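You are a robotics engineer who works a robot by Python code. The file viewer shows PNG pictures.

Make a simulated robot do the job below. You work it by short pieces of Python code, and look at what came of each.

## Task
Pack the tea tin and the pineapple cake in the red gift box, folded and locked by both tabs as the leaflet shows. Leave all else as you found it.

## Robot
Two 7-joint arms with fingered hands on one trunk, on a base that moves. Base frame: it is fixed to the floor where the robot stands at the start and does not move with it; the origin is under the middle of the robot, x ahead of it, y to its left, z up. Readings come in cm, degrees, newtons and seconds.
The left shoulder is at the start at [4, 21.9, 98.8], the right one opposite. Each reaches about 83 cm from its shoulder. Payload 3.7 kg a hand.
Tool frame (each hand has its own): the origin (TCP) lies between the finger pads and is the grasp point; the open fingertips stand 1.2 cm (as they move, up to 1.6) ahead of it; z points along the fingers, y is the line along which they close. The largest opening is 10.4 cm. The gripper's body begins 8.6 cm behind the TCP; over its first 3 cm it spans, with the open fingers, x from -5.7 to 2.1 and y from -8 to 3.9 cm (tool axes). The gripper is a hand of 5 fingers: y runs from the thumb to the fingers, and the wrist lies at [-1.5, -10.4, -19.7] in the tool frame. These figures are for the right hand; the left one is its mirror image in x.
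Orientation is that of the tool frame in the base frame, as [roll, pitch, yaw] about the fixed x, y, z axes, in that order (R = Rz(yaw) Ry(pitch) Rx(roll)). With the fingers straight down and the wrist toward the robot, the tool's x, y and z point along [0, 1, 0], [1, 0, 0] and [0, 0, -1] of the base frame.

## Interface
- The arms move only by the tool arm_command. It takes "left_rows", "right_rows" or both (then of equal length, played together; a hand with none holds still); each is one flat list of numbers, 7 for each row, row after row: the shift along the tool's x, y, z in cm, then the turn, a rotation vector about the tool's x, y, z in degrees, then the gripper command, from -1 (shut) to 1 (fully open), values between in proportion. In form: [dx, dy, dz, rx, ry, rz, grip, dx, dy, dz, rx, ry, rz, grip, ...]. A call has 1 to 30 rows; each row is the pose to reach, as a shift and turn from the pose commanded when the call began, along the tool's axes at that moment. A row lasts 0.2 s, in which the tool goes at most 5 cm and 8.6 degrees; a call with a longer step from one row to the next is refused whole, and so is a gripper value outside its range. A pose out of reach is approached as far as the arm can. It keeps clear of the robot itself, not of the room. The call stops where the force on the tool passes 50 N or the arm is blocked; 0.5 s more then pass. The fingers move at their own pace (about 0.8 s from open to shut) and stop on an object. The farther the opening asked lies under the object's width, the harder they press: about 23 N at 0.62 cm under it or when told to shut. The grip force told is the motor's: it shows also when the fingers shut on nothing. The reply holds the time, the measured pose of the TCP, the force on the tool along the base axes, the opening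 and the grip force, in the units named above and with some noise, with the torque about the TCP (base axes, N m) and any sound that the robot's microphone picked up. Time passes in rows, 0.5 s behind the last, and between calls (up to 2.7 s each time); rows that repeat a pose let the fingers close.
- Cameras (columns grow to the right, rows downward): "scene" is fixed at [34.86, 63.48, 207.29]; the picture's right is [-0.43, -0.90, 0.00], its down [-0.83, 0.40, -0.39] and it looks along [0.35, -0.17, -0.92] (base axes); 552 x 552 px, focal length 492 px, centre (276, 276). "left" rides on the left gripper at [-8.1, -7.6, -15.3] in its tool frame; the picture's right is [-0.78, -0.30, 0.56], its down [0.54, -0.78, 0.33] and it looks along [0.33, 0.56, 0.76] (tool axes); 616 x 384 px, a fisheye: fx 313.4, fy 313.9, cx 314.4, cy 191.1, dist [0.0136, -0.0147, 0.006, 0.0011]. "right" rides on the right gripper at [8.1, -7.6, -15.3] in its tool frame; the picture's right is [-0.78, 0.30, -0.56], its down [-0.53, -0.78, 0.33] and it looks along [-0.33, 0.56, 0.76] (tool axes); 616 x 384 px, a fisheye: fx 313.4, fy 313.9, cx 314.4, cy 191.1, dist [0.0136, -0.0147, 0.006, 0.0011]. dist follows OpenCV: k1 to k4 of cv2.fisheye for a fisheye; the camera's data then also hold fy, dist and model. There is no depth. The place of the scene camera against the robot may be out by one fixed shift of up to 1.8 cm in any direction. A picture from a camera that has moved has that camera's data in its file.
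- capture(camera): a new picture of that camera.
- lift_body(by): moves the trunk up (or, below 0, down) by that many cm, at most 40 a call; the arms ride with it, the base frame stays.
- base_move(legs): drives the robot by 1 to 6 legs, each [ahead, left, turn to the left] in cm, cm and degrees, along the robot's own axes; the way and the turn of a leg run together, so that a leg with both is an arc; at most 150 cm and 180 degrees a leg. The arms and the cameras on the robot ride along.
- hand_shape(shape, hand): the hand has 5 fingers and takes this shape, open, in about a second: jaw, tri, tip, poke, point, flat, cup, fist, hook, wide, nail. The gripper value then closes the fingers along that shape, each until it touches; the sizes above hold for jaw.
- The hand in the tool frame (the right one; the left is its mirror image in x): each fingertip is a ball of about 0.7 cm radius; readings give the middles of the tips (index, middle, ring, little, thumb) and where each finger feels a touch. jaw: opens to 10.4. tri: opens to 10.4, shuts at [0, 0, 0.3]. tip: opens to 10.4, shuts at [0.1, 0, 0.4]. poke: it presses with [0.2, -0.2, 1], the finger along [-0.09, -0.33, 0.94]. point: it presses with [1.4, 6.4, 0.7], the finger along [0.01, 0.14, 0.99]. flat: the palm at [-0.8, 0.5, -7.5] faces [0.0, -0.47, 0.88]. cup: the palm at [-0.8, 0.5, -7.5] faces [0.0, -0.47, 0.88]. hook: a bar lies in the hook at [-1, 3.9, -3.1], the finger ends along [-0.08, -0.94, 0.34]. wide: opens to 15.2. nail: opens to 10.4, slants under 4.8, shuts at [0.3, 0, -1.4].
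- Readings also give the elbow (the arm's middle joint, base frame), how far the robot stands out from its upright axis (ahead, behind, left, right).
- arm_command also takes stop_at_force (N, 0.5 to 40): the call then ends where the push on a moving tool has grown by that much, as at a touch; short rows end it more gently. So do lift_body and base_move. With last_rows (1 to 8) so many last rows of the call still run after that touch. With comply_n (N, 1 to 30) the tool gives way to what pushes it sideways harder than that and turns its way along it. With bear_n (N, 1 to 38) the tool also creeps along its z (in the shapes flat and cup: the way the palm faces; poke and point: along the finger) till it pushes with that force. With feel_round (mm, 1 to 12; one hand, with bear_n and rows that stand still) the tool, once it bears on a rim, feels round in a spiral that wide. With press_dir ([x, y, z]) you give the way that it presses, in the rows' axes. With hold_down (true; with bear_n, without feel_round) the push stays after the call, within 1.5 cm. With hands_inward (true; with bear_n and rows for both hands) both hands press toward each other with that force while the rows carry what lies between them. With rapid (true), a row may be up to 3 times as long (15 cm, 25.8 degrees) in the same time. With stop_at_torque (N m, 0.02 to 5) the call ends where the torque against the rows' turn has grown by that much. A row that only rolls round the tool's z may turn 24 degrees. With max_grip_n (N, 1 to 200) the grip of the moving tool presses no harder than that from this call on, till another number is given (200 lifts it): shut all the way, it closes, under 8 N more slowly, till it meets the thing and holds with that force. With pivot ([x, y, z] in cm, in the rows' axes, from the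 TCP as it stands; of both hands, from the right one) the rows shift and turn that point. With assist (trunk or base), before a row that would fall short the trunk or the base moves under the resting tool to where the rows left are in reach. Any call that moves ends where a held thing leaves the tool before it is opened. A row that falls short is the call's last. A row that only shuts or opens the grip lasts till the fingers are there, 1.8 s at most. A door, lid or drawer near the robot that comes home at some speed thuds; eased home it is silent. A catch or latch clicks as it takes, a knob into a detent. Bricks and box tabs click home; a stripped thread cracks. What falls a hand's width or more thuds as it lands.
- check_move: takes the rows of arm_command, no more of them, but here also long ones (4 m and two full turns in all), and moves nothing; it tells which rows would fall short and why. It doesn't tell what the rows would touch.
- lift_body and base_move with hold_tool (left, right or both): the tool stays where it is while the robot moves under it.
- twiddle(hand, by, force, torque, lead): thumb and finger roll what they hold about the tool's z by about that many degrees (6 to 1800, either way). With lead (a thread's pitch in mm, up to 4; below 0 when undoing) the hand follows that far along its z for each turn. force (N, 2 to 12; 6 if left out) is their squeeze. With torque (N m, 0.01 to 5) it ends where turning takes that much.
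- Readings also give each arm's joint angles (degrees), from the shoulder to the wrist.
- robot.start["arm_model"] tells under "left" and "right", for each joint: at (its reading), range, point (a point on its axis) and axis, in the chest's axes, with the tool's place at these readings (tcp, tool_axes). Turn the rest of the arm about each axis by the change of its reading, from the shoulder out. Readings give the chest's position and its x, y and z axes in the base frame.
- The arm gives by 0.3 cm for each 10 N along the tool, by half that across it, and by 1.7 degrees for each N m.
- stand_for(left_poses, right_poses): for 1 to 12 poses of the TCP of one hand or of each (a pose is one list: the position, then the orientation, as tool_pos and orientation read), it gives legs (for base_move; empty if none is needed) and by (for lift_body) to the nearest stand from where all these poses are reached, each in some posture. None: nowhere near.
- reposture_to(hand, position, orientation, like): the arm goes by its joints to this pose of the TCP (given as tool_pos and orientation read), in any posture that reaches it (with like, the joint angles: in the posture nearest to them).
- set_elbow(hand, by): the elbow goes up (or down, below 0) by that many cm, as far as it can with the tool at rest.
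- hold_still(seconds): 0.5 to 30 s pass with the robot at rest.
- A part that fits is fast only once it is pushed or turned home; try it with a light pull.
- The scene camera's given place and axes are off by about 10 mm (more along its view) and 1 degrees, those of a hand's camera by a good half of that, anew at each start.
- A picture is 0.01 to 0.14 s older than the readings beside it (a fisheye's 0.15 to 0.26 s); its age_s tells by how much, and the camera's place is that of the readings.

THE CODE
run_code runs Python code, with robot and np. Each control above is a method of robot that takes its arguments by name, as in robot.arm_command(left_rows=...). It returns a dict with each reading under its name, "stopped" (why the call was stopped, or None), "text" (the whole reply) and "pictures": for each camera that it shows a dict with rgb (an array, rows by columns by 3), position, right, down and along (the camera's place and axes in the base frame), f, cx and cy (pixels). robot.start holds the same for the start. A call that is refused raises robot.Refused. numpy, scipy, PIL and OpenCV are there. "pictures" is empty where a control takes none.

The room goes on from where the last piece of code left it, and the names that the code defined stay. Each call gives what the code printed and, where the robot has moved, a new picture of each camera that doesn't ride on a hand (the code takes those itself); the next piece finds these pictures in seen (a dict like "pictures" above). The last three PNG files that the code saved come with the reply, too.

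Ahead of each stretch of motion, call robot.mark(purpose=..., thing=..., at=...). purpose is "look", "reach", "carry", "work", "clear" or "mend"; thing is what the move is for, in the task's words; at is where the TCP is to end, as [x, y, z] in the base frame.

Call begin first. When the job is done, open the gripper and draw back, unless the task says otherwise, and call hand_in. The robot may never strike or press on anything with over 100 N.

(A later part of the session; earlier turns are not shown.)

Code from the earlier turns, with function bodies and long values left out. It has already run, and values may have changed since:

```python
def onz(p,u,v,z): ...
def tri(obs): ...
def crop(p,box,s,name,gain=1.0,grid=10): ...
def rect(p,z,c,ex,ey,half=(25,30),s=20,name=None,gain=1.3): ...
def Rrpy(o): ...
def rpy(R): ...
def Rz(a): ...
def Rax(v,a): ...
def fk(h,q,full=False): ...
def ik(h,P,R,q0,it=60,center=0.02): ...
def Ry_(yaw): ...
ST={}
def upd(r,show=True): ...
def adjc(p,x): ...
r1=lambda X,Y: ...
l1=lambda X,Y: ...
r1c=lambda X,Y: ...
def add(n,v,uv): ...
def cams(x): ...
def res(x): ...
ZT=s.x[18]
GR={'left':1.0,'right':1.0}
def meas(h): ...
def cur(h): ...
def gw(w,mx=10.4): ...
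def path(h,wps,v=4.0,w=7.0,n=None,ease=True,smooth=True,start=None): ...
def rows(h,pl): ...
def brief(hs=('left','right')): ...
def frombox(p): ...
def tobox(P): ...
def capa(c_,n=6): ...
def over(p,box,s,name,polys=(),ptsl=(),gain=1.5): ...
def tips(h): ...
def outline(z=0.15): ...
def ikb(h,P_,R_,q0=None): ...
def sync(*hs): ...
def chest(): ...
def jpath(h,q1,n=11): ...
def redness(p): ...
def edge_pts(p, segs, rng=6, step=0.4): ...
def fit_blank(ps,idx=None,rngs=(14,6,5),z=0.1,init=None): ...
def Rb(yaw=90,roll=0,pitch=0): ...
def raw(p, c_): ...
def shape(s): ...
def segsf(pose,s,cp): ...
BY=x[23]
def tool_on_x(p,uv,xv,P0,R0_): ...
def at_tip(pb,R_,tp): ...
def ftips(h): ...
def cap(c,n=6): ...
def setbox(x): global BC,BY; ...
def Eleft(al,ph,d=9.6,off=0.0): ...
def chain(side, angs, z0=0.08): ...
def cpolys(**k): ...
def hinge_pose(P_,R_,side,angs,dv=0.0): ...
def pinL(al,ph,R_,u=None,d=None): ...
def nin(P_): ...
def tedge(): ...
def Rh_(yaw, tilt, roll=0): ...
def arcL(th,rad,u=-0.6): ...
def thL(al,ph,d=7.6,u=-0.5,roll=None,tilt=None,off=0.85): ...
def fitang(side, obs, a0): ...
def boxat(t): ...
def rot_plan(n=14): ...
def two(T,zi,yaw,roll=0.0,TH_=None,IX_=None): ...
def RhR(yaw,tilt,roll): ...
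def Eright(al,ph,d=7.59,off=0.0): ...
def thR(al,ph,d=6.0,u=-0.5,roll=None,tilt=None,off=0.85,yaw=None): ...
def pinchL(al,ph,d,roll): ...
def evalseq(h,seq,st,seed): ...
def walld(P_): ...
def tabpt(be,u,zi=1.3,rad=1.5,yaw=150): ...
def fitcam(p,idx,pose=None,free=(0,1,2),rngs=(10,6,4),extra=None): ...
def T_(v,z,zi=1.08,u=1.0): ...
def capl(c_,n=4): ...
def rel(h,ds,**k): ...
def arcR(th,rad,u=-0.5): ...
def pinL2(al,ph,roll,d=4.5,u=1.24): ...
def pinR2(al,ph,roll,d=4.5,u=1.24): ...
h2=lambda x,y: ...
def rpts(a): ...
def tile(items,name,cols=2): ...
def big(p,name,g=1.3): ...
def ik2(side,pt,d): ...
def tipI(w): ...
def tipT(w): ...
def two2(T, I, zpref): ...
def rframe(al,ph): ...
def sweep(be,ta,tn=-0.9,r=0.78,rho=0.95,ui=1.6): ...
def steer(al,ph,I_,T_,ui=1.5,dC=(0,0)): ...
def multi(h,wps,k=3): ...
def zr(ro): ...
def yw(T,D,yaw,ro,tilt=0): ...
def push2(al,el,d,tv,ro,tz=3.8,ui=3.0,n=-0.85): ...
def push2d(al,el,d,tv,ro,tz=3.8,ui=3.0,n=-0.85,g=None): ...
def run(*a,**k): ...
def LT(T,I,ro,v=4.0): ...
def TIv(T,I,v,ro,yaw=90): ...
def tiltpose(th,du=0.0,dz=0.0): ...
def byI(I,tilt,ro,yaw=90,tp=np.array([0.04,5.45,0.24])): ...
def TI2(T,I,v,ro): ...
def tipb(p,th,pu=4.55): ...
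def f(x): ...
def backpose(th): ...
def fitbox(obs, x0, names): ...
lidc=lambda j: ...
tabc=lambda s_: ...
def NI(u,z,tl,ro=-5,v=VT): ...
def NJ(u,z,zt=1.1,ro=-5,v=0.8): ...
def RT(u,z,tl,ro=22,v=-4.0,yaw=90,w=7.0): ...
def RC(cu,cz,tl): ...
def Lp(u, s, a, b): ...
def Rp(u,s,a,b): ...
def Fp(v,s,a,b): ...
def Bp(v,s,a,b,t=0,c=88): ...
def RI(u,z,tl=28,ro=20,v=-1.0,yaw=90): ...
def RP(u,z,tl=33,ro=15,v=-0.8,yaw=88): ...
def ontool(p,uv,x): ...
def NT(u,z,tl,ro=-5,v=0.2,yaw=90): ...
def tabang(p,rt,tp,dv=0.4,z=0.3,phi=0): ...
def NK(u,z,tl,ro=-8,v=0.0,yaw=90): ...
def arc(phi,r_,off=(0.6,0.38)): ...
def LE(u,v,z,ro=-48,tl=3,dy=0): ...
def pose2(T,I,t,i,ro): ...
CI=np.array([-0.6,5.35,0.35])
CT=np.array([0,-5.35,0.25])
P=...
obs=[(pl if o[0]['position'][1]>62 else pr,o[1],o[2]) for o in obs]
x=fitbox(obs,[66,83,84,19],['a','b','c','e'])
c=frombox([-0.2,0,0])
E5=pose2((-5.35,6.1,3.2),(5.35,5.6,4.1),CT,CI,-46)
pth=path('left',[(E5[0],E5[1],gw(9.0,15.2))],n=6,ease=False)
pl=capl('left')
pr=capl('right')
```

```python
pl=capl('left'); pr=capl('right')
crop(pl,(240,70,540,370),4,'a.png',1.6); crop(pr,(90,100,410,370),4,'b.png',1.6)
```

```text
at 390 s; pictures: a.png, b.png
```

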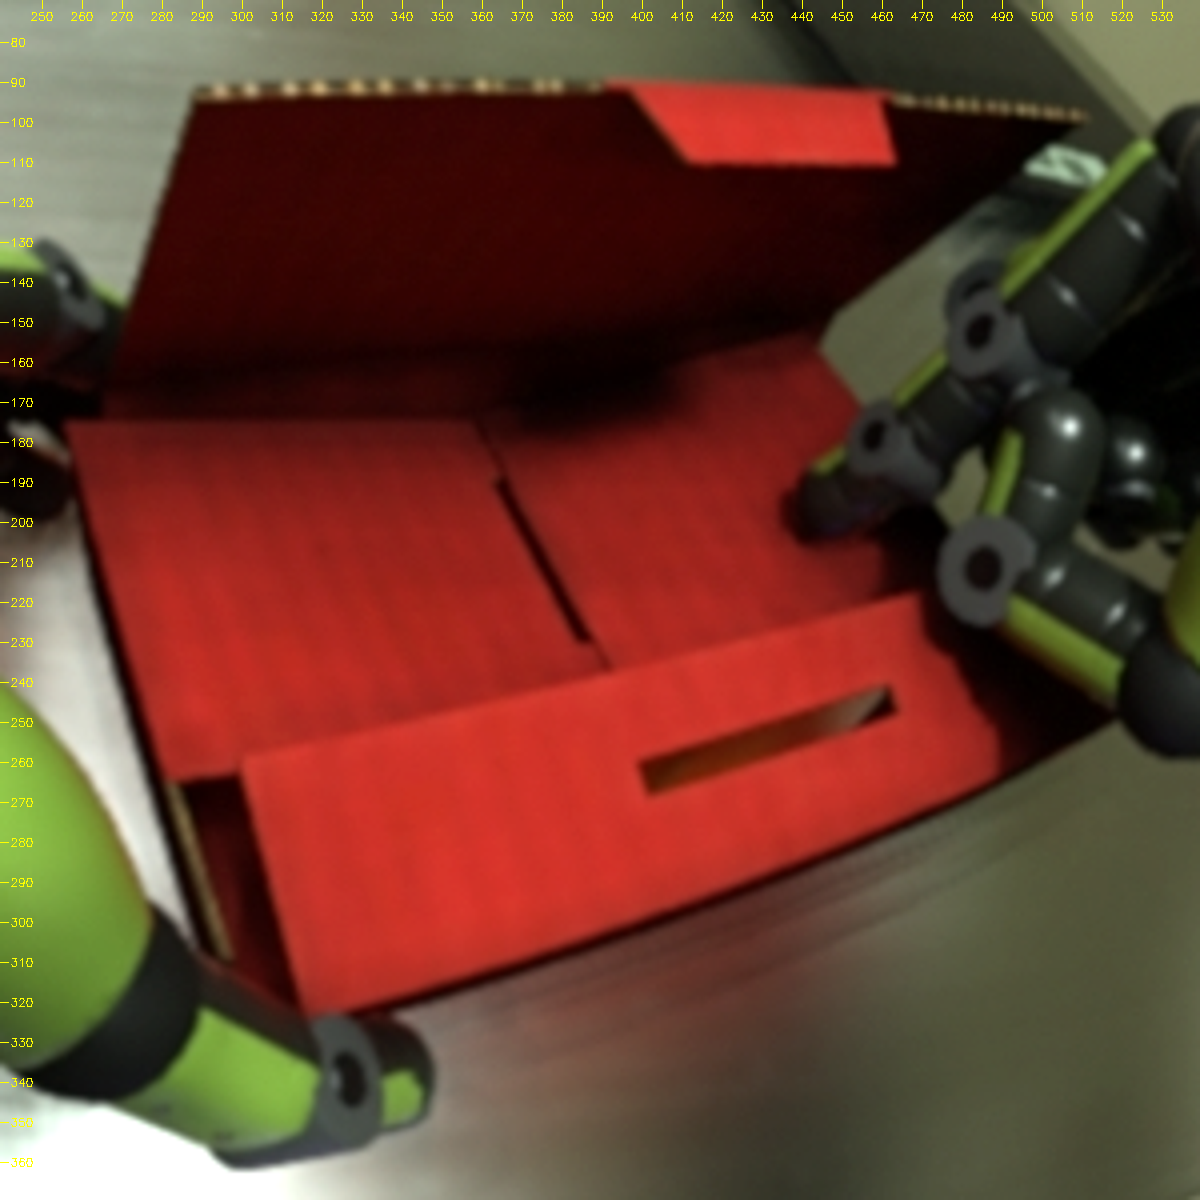

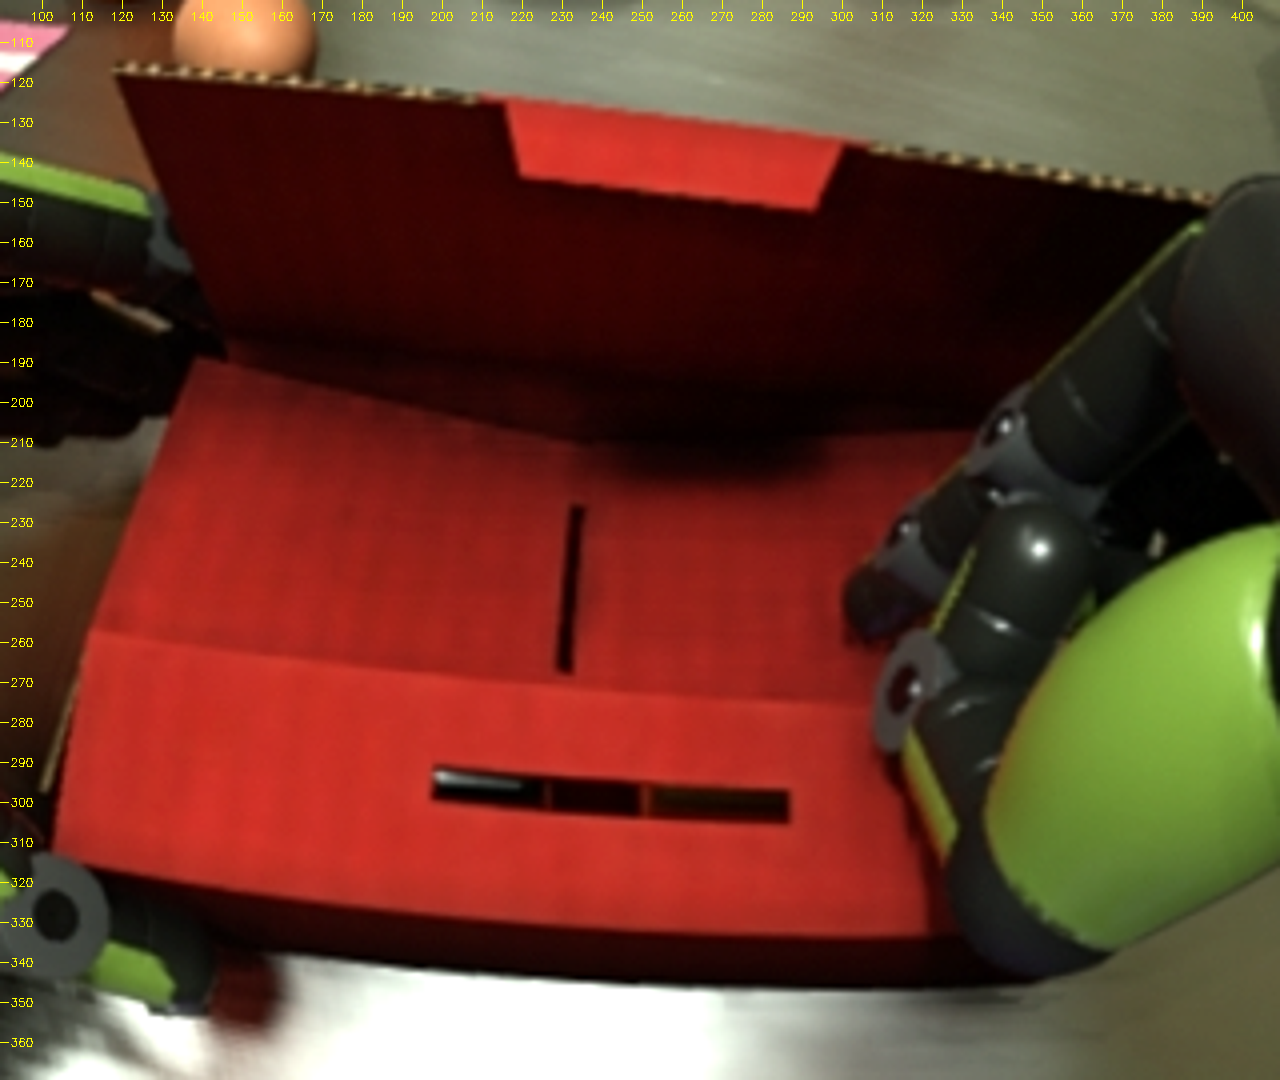

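```python
def cp(x,y,o,s=4): return (o[0]+x/s-0.5,o[1]+y/s-0.5)
oa=(240,70); ob=(90,100)
P={'ridgeL':((304,1016),(53,858)),'lipL':((241,761),(90,631)),'lidL':((192,97),(115,72)),'hingeL':((112,370),(222,338)),
'slotA_far':((638,763),(433,765)),'slotA_near':((648,797),(432,800)),'slotB_far':((889,685),(790,791)),'slotB_near':((898,712),(790,825)),'flapBL':((64,422),(193,358)),'tabL':((688,164),(520,177)),'tabR':((896,167),(816,212)),'wallFL':((228,960),(44,793))}
Q={}
for k,(a,b) in P.items():
    X,e=tri([(pl,*cp(*a,oa)),(pr,*cp(*b,ob))]); Q[k]=tobox(X); print(k,Q[k],e)
for q in [(300,876),(500,935),(700,986),(900,988)]:
    pass
for q in [(340,952),(520,972),(700,984),(900,988)]: print('base',tobox(onz(pr,*cp(*q,ob),ZT+0.05)))
print('lidR',tobox(onz(pl,*cp(1088,117,oa),ZT+Q['lidL'][2])))
```

```text
ridgeL [-5.47  7.47  5.06] [0.05, 0.05]
lipL [-2.54  7.48  6.1 ] [0.01, 0.01]
lidL [ 1.84  7.56 12.16] [0.02, 0.02]
hingeL [4.19 7.47 5.76] [0.18, 0.18]
slotA_far [-3.67  2.37  5.79] [0.01, 0.01]
slotA_near [-4.09  2.35  5.61] [0.01, 0.01]
slotB_far [-3.63 -2.33  5.79] [0.01, 0.01]
slotB_near [-4.05 -2.34  5.64] [0.03, 0.03]
flapBL [4.21 8.19 4.97] [0.03, 0.03]
tabL [ 0.73  1.83 11.9 ] [0.02, 0.02]
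tabR [ 0.73 -1.77 11.92] [0.02, 0.02]
wallFL [-4.45  8.04  4.74] [0.01, 0.01]
base [-4.31  4.34  0.05]
base [-4.32  1.31  0.05]
base [-4.33 -1.68  0.05]
base [-4.34 -5.09  0.05]
lidR [ 2.16 -7.96 12.16]
at 390 s; pictures: none, as the robot has not moved
```

```python
P0,R0=cur('left'); print(tobox(P0))
Pn=P0+Rz(BY)@np.array([0.25,0.15,0.25])
robot.mark(purpose='work',thing='front and back walls of the gift box',at=list(map(float,Pn)))
pth=path('left',[(Pn,R0,gw(8.6,15.2))],n=3,ease=False)
r=run(left=pth+[pth[-1]]*3,max_grip_n=13)
brief(['right']); ftips('left')
pl=capl('left'); pr=capl('right')
crop(pl,(240,70,540,370),4,'a.png',1.6); crop(pr,(90,100,410,370),4,'b.png',1.6)
```

```text
[0.   6.27 3.64]
t 391.5 stopped None {}
left pos [67.81 66.93 85.68] box [0.1  6.45 3.78] rpy [174.8, 46.2, 81.2] F [0.8, 2.3, 2.4] w 9.62 gf 12.9 q [ 54.  76. -51. 128.  52. -48.  98.] el [ 49. 111.  94.]
    left_mean force [0.87, 2.18, 1.23]
    left_touch [[-0.53, 4.7, -1.66], [1.2, 4.55, 0.36], None, None, [-0.1, -4.47, -1.85]]
right pos [66.6  56.14 87.23] box [-0.09 -4.4   5.33] rpy [161.6, -25.7, 72.8] F [-0.6, -1.3, 8.0] w 0.0 gf 0.0 q [  94.   15.  -90.  102. -141.   64.  -77.] el [ 32.  29. 100.]
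    right_mean force [-0.59, -1.56, 8.07]
    right_touch [[-0.38, 0.61, 1.0], None, None, None, None]
left index [6.06 5.96 4.44] thumb [-5.4   6.28  3.11] tool [-0.57, 5.98, 0.19] [0.14, -5.54, 0.32]
  touch [array([4.69, 7.32, 5.6 ]), array([4.71, 7.05, 2.95]), None, None, array([-4.45,  7.69,  4.85])]
at 392 s; pictures: scene, a.png, b.png
```

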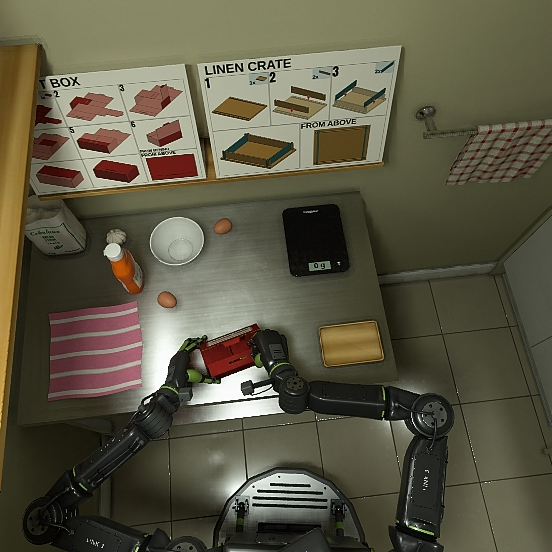

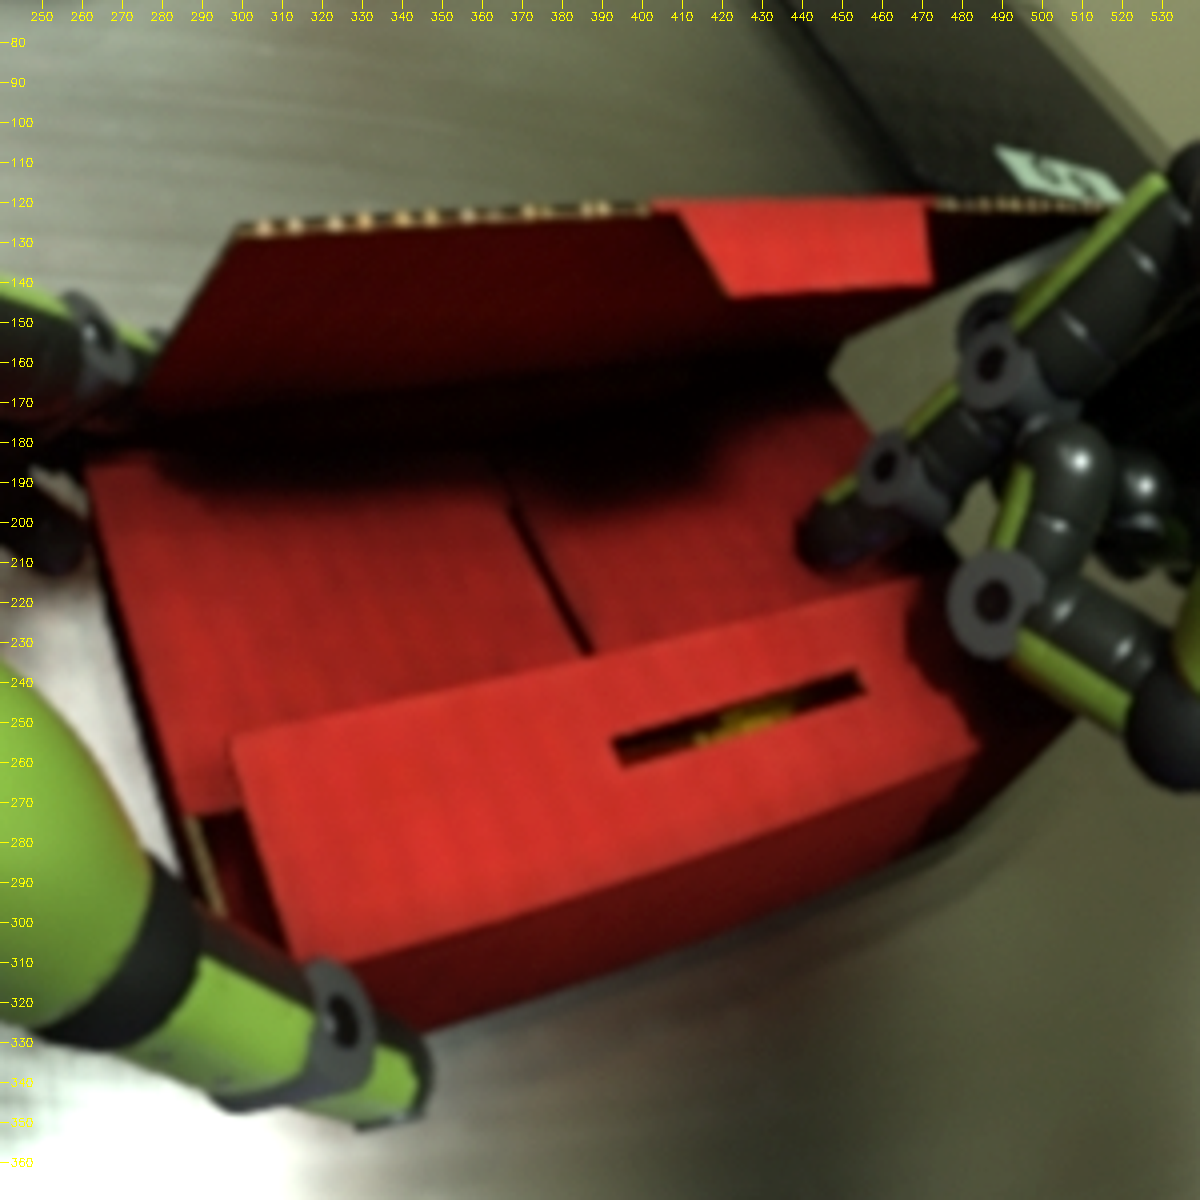

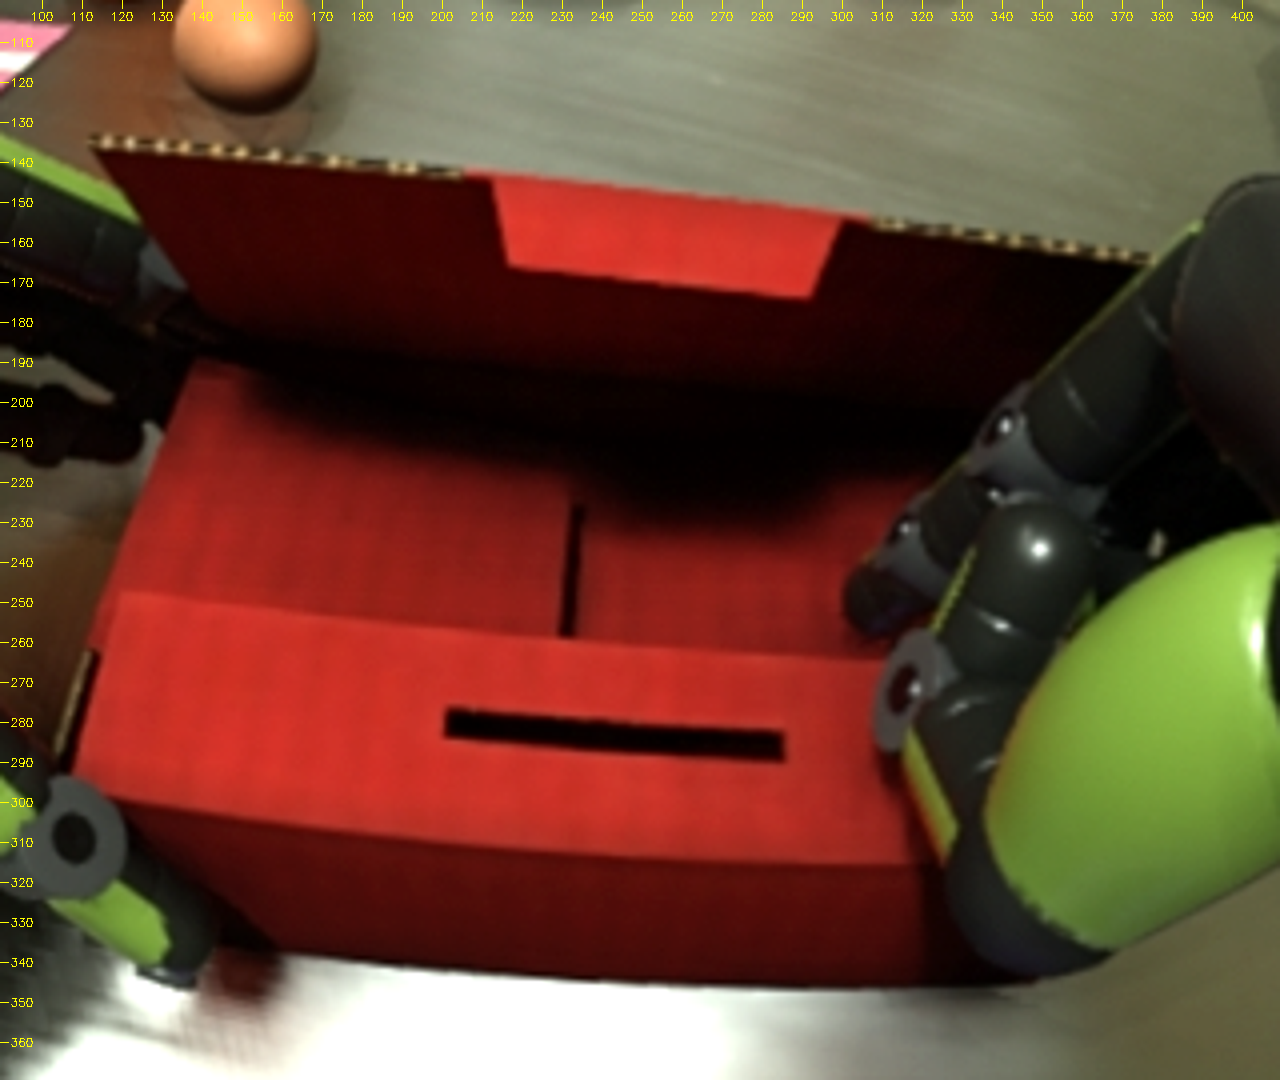

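```python
P={'lipL':((231,741),(119,591)),'lidL':((236,232),(92,145)),
'slotA_far':((610,738),(446,707)),'slotA_near':((622,770),(443,738)),'slotB_far':((856,667),(784,732)),'slotB_near':((868,693),(785,762)),'tabL':((728,298),(509,266)),'tabR':((935,285),(809,298)),'tabrootL':((678,208),(492,178)),'tabrootR':((922,203),(842,217)),'flapFL':((187,817),(92,650))}
Q={}
for k,(a,b) in P.items():
    X,e=tri([(pl,*cp(*a,oa)),(pr,*cp(*b,ob))]); Q[k]=tobox(X); print(k,Q[k],e)
for q in [(340,952),(520,972),(700,984),(900,988)]: print('base',tobox(onz(pr,*cp(*q,ob),ZT+0.05)))
for q in [(200,808),(500,842),(800,862)]: print('ridge',tobox(onz(pr,*cp(*q,ob),ZT+5.12)))
for q in [(400,950),(700,850),(950,755)]: print('ridge L',tobox(onz(pl,*cp(*q,oa),ZT+5.12)))
print('hingeR',tobox(onz(pl,*cp(846,340,oa),ZT+5.36)))
```

```text
lipL [-1.63  7.46  5.67] [0.07, 0.07]
lidL [ 0.74  7.51 11.63] [0.05, 0.05]
slotA_far [-2.67  2.36  5.47] [0.06, 0.06]
slotA_near [-3.13  2.35  5.38] [0.07, 0.07]
slotB_far [-2.63 -2.32  5.48] [0.06, 0.06]
slotB_near [-3.07 -2.33  5.41] [0.06, 0.06]
tabL [-0.31  1.8  11.22] [0.08, 0.08]
tabR [-0.38 -1.74 11.32] [0.07, 0.07]
tabrootL [ 0.67  2.17 11.77] [0.06, 0.06]
tabrootR [ 0.7  -2.1  11.81] [0.05, 0.05]
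flapFL [-2.06  8.05  4.66] [0.07, 0.07]
base [-4.34  4.34  0.05]
base [-4.34  1.31  0.05]
base [-4.36 -1.68  0.05]
base [-4.37 -5.1   0.05]
ridge [-4.47  5.55  5.12]
ridge [-4.4   1.45  5.12]
ridge [-4.4  -2.54  5.12]
ridge L [-4.68  6.16  5.12]
ridge L [-4.55  1.66  5.12]
ridge L [-4.46 -3.45  5.12]
hingeR [ 4.35 -7.31  5.36]
at 392 s; pictures: none, as the robot has not moved
```

```python
HG=np.array([4.42,5.36])
def lidpt(th,s=6.0,off=0.8):
    t=np.radians(th); return HG+s*np.array([-np.cos(t),np.sin(t)])+off*np.array([np.sin(t),np.cos(t)])
def campos(h,P_,R_): return P_+R_@np.array([8.1 if h=='right' else -8.1,-7.6,-15.3])
print('tool z box',Rz(-BY)@meas('right')[1][:,2], np.array(ST['right_fingertips']))
cl=campos('left',*meas('left')); print('left cam',tobox(cl))
W=[RP(-1.2,7.6,20,25,-5.3,80),RP(-1.6,11.0,14,24,-5.5,80),RP(-0.3,13.4,8,23,-4.0,80),RP(2.2,13.2,2,22,-2.0,80),RP(*lidpt(60,6.0,1.4),0,22,-1.0,80)]
W2=[RP(*lidpt(t),tl,22,-1.0,80) for t,tl in [(52,0),(44,1),(36,3),(28,5),(21,7),(15,8),(0,10)]]
q=None
for w in W+W2:
    k=ikb('right',w[0],w[1],q); q=k[0]; c=campos('right',w[0],w[1]); print(tobox(w[0]),k,'cam',tobox(c),round(np.linalg.norm(c-cl),1))
```

```text
tool z box [ 0.39  0.34 -0.86] [[ 0.21  0.28  0.46]
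 [-0.84 -0.47 -4.67]
 [-2.51 -0.74 -5.52]
 [-3.69 -0.74 -6.19]
 [ 0.6  -0.3  -4.08]]
left cam [-8.55 11.87 19.7 ]
[-1.34 -5.62  7.74] (array([ 104.,   17.,  -95.,  102., -129.,   59.,  -78.]), np.float64(0.0), 35, array([ 30.,  28., 105.])) cam [-12.12  -1.42  22.7 ] 14.1
[-1.71 -5.82 11.15] (array([ 109.,   17.,  -92.,   97., -113.,   59.,  -90.]), np.float64(0.0), 40, array([ 30.,  29., 108.])) cam [-11.21  -2.07  27.06] 16.0
[-0.38 -4.33 13.56] (array([ 111.,   12.,  -90.,   85., -101.,   61., -102.]), np.float64(0.0), 35, array([ 31.,  31., 109.])) cam [-8.48 -0.95 30.31] 16.6
[ 2.15 -2.33 13.37] (array([ 109.,    3.,  -88.,   70.,  -93.,   64., -113.]), np.float64(0.0), 26, array([ 34.,  35., 108.])) cam [-4.45  0.74 30.82] 16.3
[ 2.59 -1.33 11.42] (array([ 107.,    1.,  -89.,   67.,  -92.,   63., -115.]), np.float64(0.0), 24, array([ 35.,  36., 107.])) cam [-3.49  1.56 29.09] 14.8
[ 1.31 -1.33 10.75] (array([ 107.,    3.,  -89.,   72.,  -94.,   63., -111.]), np.float64(0.0), 26, array([ 34.,  35., 107.])) cam [-4.76  1.56 28.42] 14.0
[ 0.61 -1.33 10.27] (array([ 107.,    5.,  -90.,   76.,  -96.,   62., -108.]), np.float64(0.0), 28, array([ 34.,  34., 107.])) cam [-5.73  1.65 27.83] 13.4
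[-0.02 -1.33  9.7 ] (array([ 108.,    6.,  -91.,   81.,  -99.,   61., -104.]), np.float64(0.0), 29, array([ 34.,  34., 107.])) cam [-6.88  1.84 27.03] 12.5
[-0.57 -1.33  9.05] (array([ 108.,    7.,  -92.,   85., -103.,   60.,  -99.]), np.float64(0.0), 30, array([ 33.,  33., 107.])) cam [-7.93  2.04 26.14] 11.8
[-0.97 -1.33  8.42] (array([ 108.,    8.,  -93.,   88., -107.,   60.,  -95.]), np.float64(0.0), 31, array([ 33.,  33., 107.])) cam [-8.83  2.24 25.25] 11.1
[-1.25 -1.33  7.85] (array([ 107.,    9.,  -94.,   90., -110.,   59.,  -92.]), np.float64(0.0), 32, array([ 33.,  32., 107.])) cam [-9.35  2.35 24.54] 10.7
[-1.67 -1.32  6.33] (array([ 106.,    9.,  -95.,   94., -115.,   59.,  -87.]), np.float64(0.0), 32, array([ 33.,  32., 106.])) cam [-10.25   2.56  22.72] 9.9
at 392 s; pictures: none, as the robot has not moved
```

```python
robot.mark(purpose='reach',thing='lid of the gift box',at=list(map(float,W[-1][0])))
pth=path('right',W,v=1.8,w=5)
print(len(pth)); print(np.array([tobox(p[0]) for p in pth]))
r=run(right=pth)
brief(['left']); ftips('left'); ftips('right')
pl=capl('left'); pr=capl('right'); big(pl,'a.png'); big(pr,'b.png')
```

```text
10
[[-0.55 -4.9   5.73]
 [-1.2  -5.51  7.18]
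 [-1.51 -5.72  8.8 ]
 [-1.69 -5.82 10.54]
 [-1.5  -5.57 12.17]
 [-0.61 -4.56 13.49]
 [ 0.67 -3.53 13.53]
 [ 2.06 -2.45 13.39]
 [ 2.53 -1.64 12.33]
 [ 2.59 -1.33 11.42]]
t 393.9 stopped None {}
right pos [69.88 58.97 93.06] box [ 2.91 -1.28 11.16] rpy [-176.0, -21.3, 73.9] F [-0.2, -0.1, -0.5] w 0.0 gf 0.2 q [ 103.    0.  -82.   67.  -99.   68. -116.] el [ 35.  36. 105.]
left pos [67.77 66.91 85.39] box [0.07 6.43 3.49] rpy [174.7, 46.1, 81.0] F [0.1, 1.4, 2.3] w 9.66 gf 12.7 q [ 54.  76. -51. 128.  52. -48.  98.] el [ 49. 110.  93.]
    left_touch [[-0.67, 4.72, -1.71], [1.05, 4.7, 0.52], None, None, [-0.18, -4.44, -1.78]]
left index [6.02 5.92 4.15] thumb [-5.33  6.17  2.83] tool [-0.57, 5.98, 0.19] [0.06, -5.43, 0.39]
  touch [array([4.67, 7.22, 5.46]), array([4.83, 6.8 , 2.68]), None, None, array([-4.46,  7.57,  4.57])]
right index [ 2.86 -0.96 11.  ] thumb [ 2.73 -2.19 15.19] tool [0.22, -0.09, 0.27] [0.6, -0.3, -4.08]
at 394 s; pictures: scene, a.png, b.png
```

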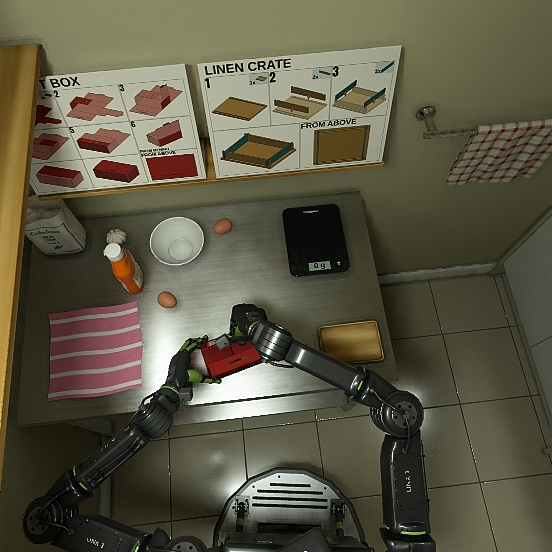

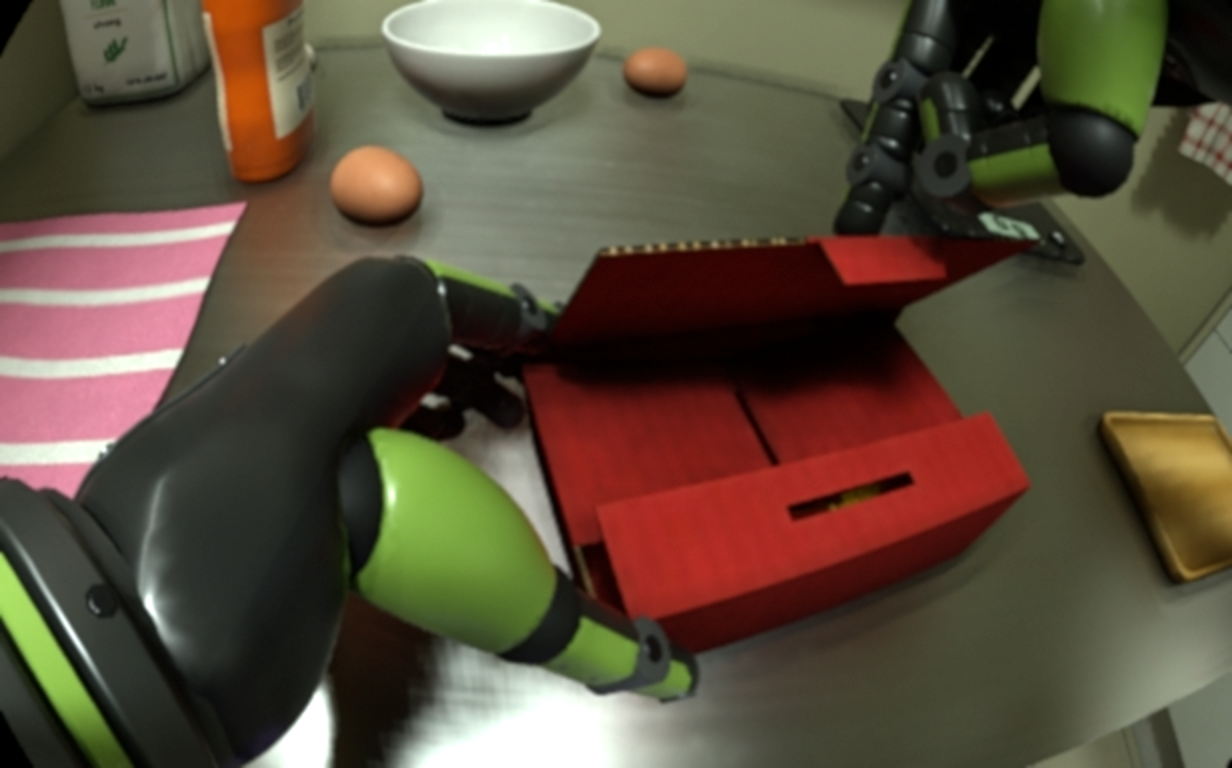

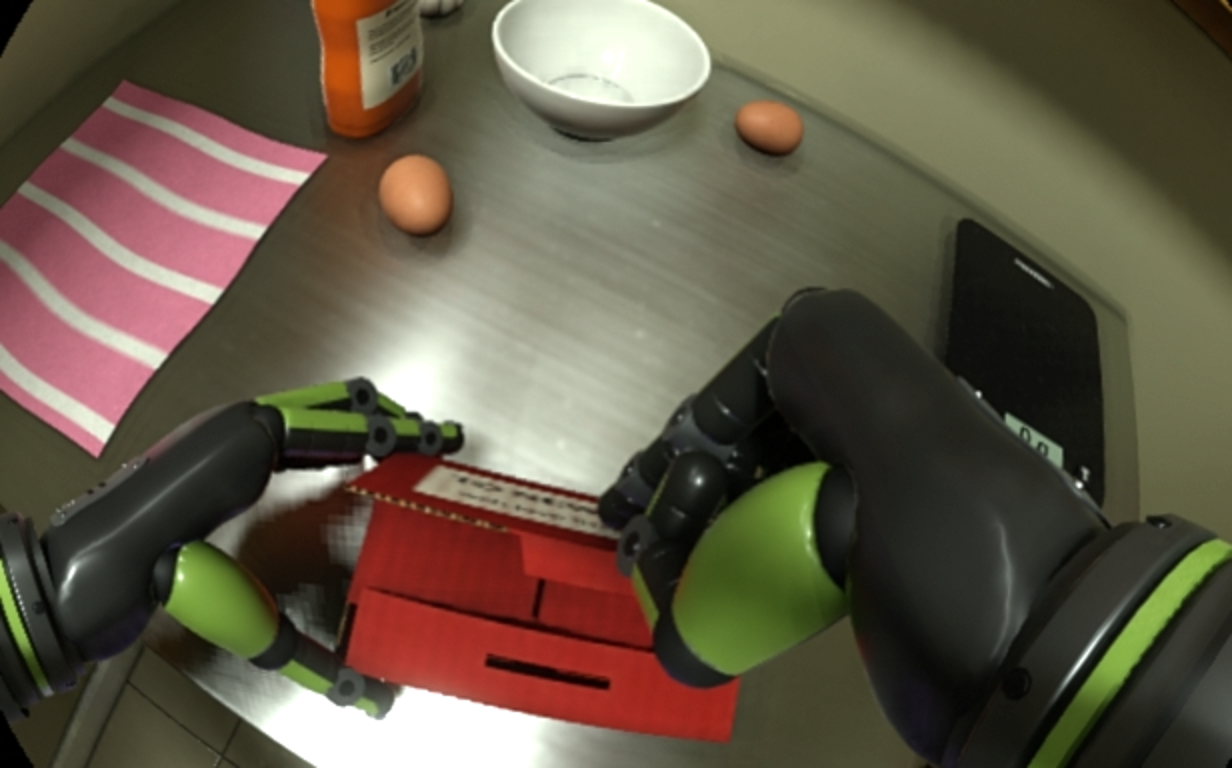

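```python
pl=capl('left'); pr=capl('right')
oa=(250,90); ob=(150,200)
crop(pl,(250,90,550,350),4,'a.png',1.6); crop(pr,(150,200,390,384),5,'b.png',1.4)
```

```text
at 394 s; pictures: a.png, b.png
```

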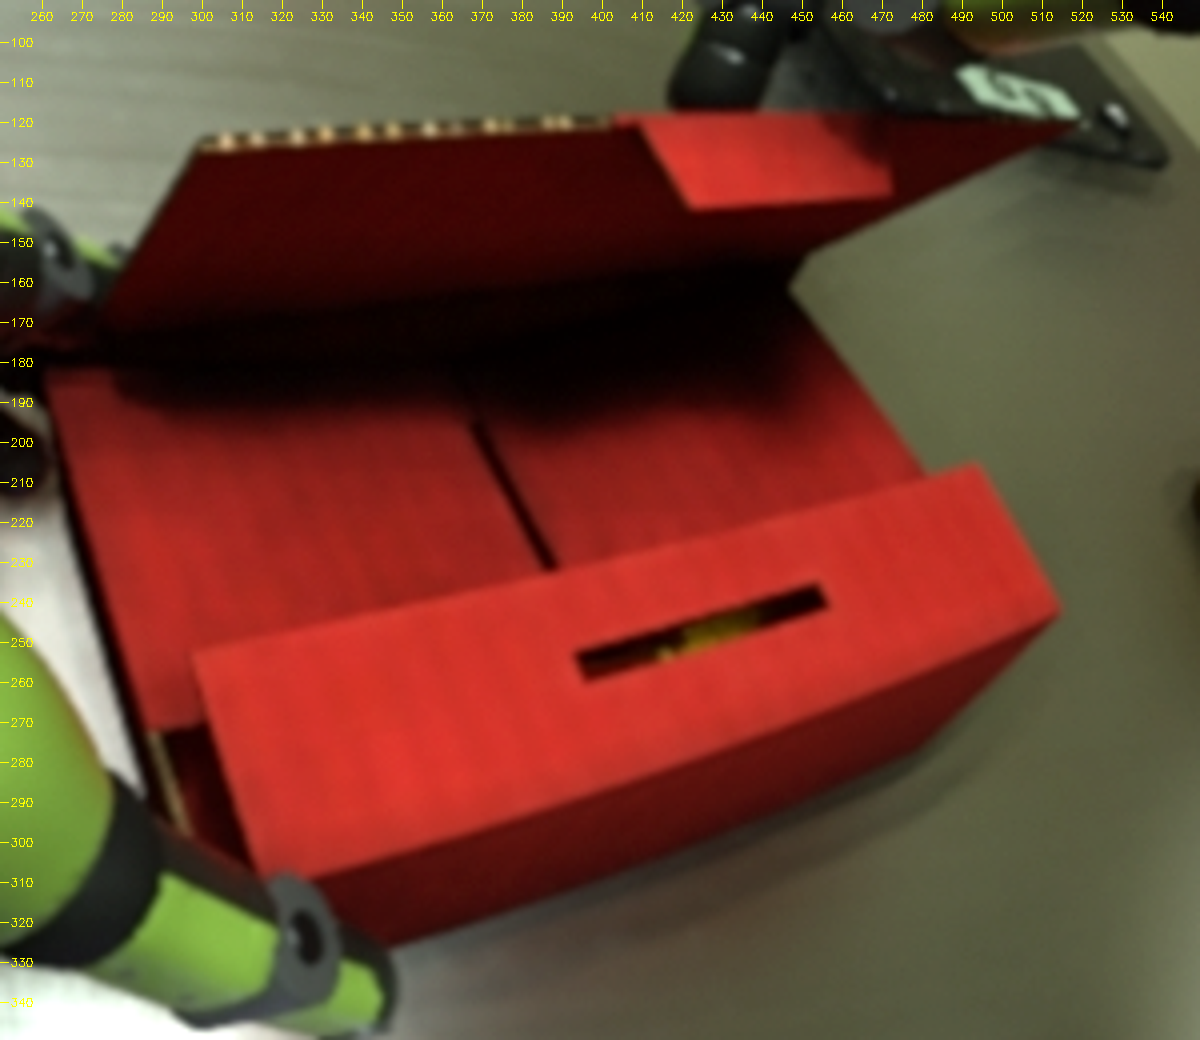

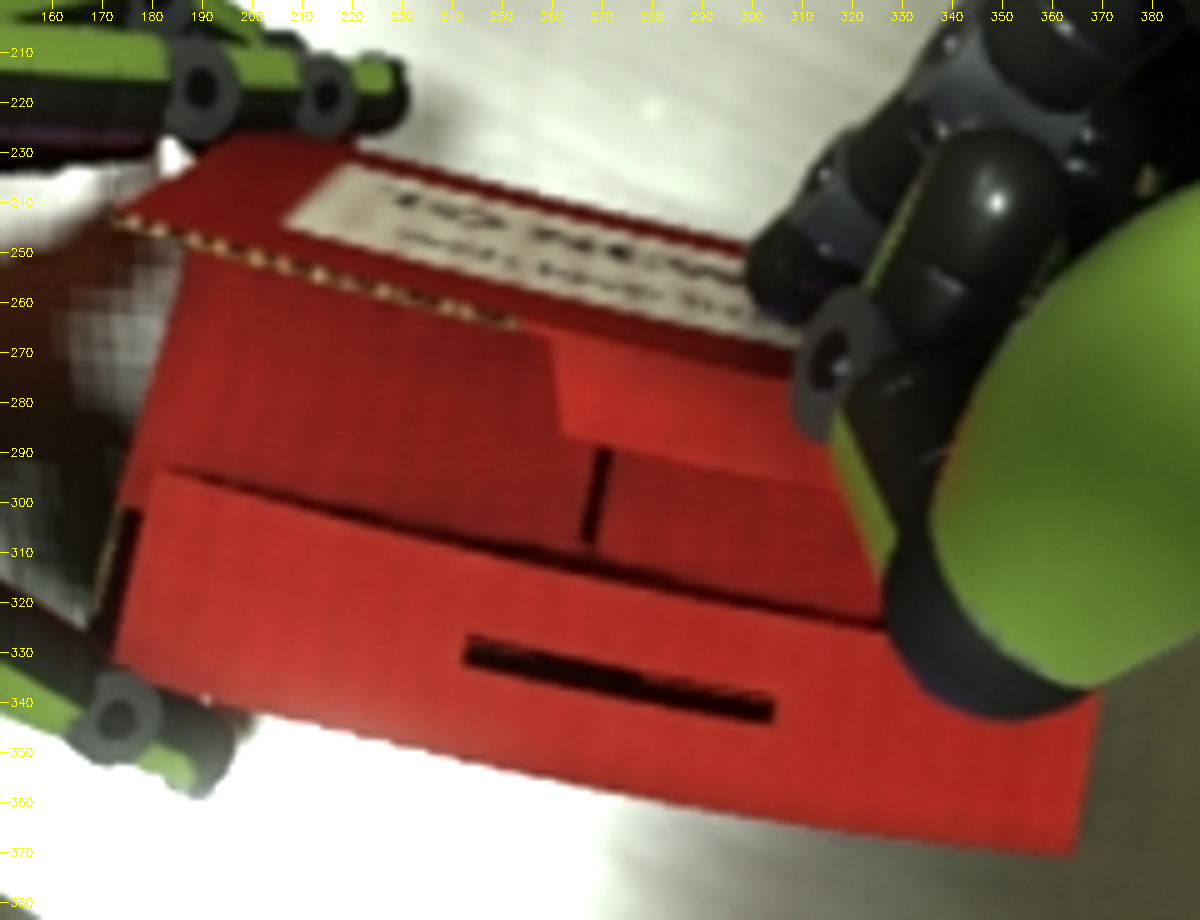

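```python
P={'lipL':((192,656),(157,468)),'lidL':((197,147),(108,220)),'slotA_far':((573,652),(466,633)),'slotA_near':((585,685),(461,665)),'slotB_far':((820,582),(776,700)),'slotB_near':((831,607),(773,726)),'tabL':((691,211),(563,434)),'ridgeR':((1062,607),(1074,856))}
for k,(a,b) in P.items():
    X,e=tri([(pl,*cp(*a,oa)),(pr,*cp(*b,ob,5))]); print(k,tobox(X),e)
OFF=np.array([-0.2,0.2])
W2=[RP(*(lidpt(t,6.0,0.72)+OFF),tl,22,-0.9,80) for t,tl in [(59,0),(52,0),(44,1),(36,3),(28,5),(20,7)]]
robot.mark(purpose='work',thing='lid of the gift box',at=list(map(float,W2[-1][0])))
pth=path('right',W2,v=0.7,w=4)
print(len(pth))
r=run(right=pth)
brief(['left']); ftips('left'); ftips('right')
pl=capl('left'); pr=capl('right'); big(pl,'a.png'); big(pr,'b.png')
```

```text
lipL [-1.23  7.31  5.17] [0.12, 0.12]
lidL [ 0.9   7.38 11.57] [0.03, 0.03]
slotA_far [-2.46  2.16  5.25] [0.12, 0.12]
slotA_near [-2.94  2.14  5.12] [0.11, 0.11]
slotB_far [-2.5  -2.58  5.32] [0.11, 0.11]
slotB_near [-2.91 -2.62  5.19] [0.11, 0.11]
tabL [-0.1   1.54 11.09] [0.07, 0.07]
ridgeR [-4.34 -7.74  5.16] [0.11, 0.11]
9
t 396.2 stopped None {}
right pos [65.86 59.4  90.  ] box [-1.13 -1.23  8.1 ] rpy [177.1, -21.3, 73.9] F [0.0, -0.4, 1.2] w 0.0 gf 0.0 q [ 102.    8.  -86.   89. -112.   66.  -97.] el [ 34.  32. 104.]
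    right_touch [[-0.24, -0.01, 0.95], None, None, None, None]
left pos [67.73 66.89 85.42] box [0.03 6.4  3.52] rpy [174.7, 46.1, 81.0] F [-0.7, -0.6, 3.5] w 9.72 gf 13.0 q [ 54.  76. -51. 128.  52. -48.  98.] el [ 49. 110.  93.]
    left_touch [[-0.54, 4.78, -1.5], [1.04, 4.76, 0.42], None, None, [-0.1, -4.35, -1.84]]
left index [5.94 5.83 4.16] thumb [-5.29  6.29  2.91] tool [-0.6, 5.94, 0.25] [0.13, -5.35, 0.25]
  touch [array([4.7 , 7.13, 5.25]), array([4.84, 6.84, 2.79]), None, None, array([-4.4 ,  7.65,  4.59])]
right index [-1.24 -0.87  8.  ] thumb [-1.91 -2.06 12.15] tool [0.27, -0.19, 0.2] [0.58, -0.4, -4.15]
  touch [array([-1.07, -1.12,  7.13]), None, None, None, None]
at 396 s; pictures: scene, a.png, b.png
```

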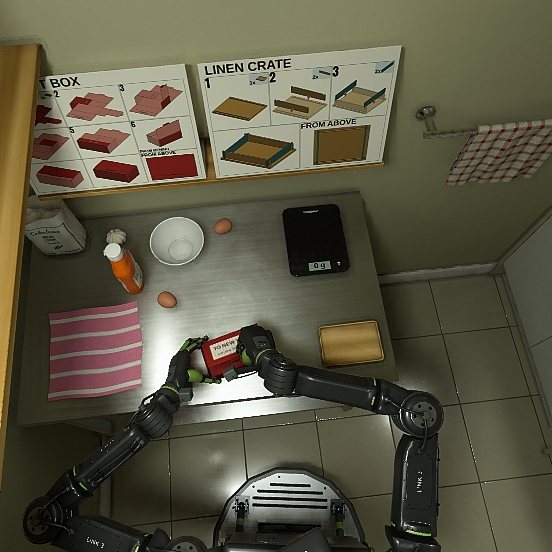

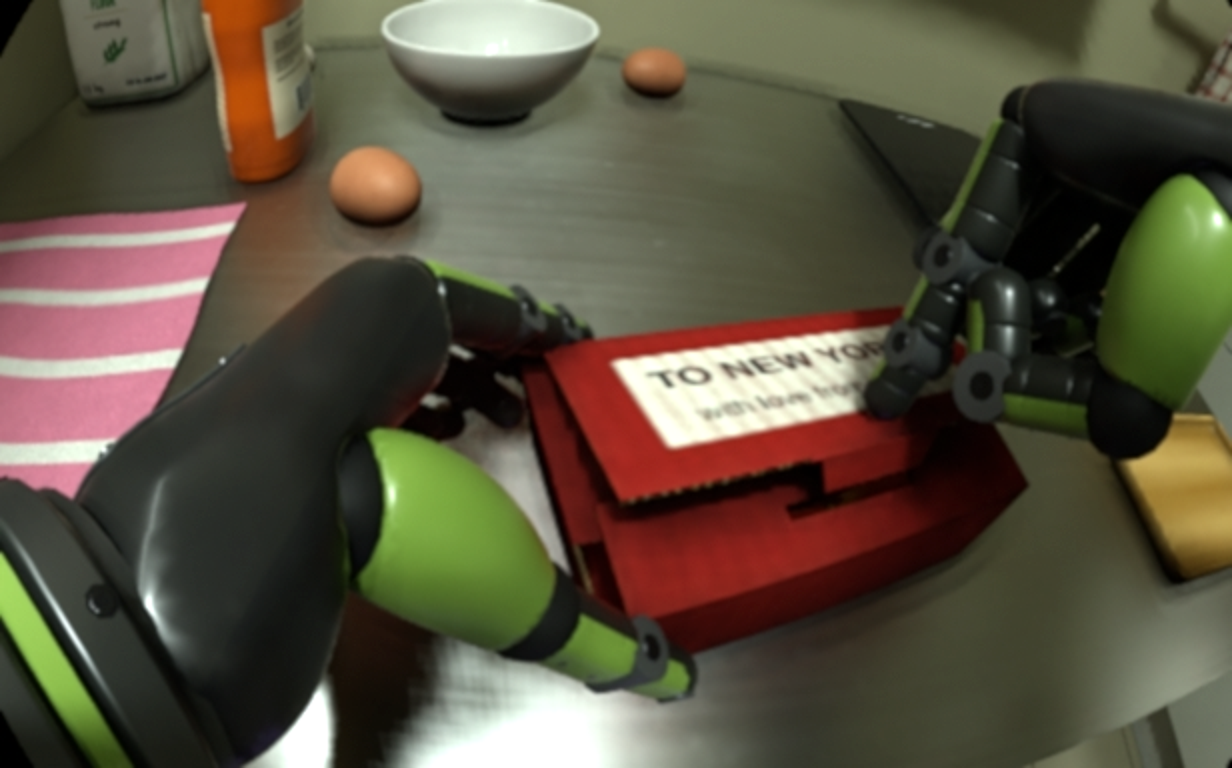

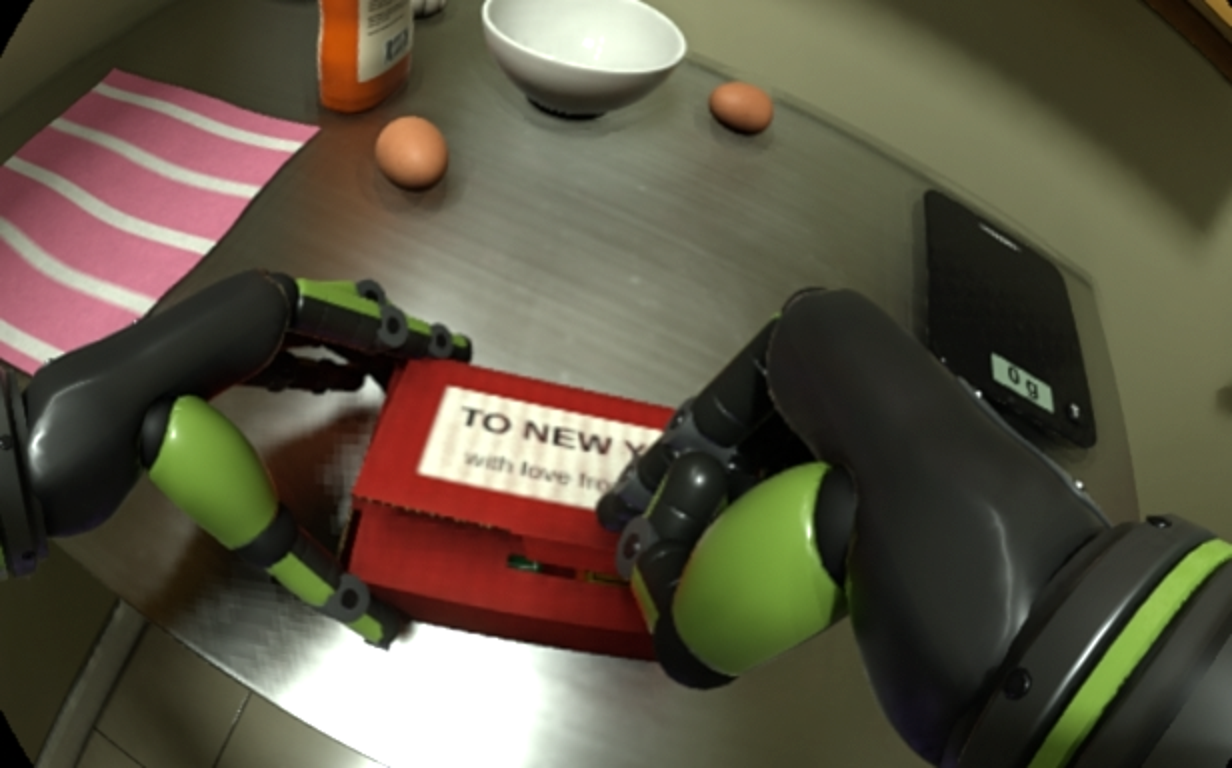

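```python
pl=capl('left',8); pr=capl('right',8)
oa=(380,205); ob=(235,245)
crop(pl,(380,205,490,275),10,'a.png',2.2); crop(pr,(235,245,330,305),12,'b.png',2.0)
```

```text
at 396 s; pictures: a.png, b.png
```

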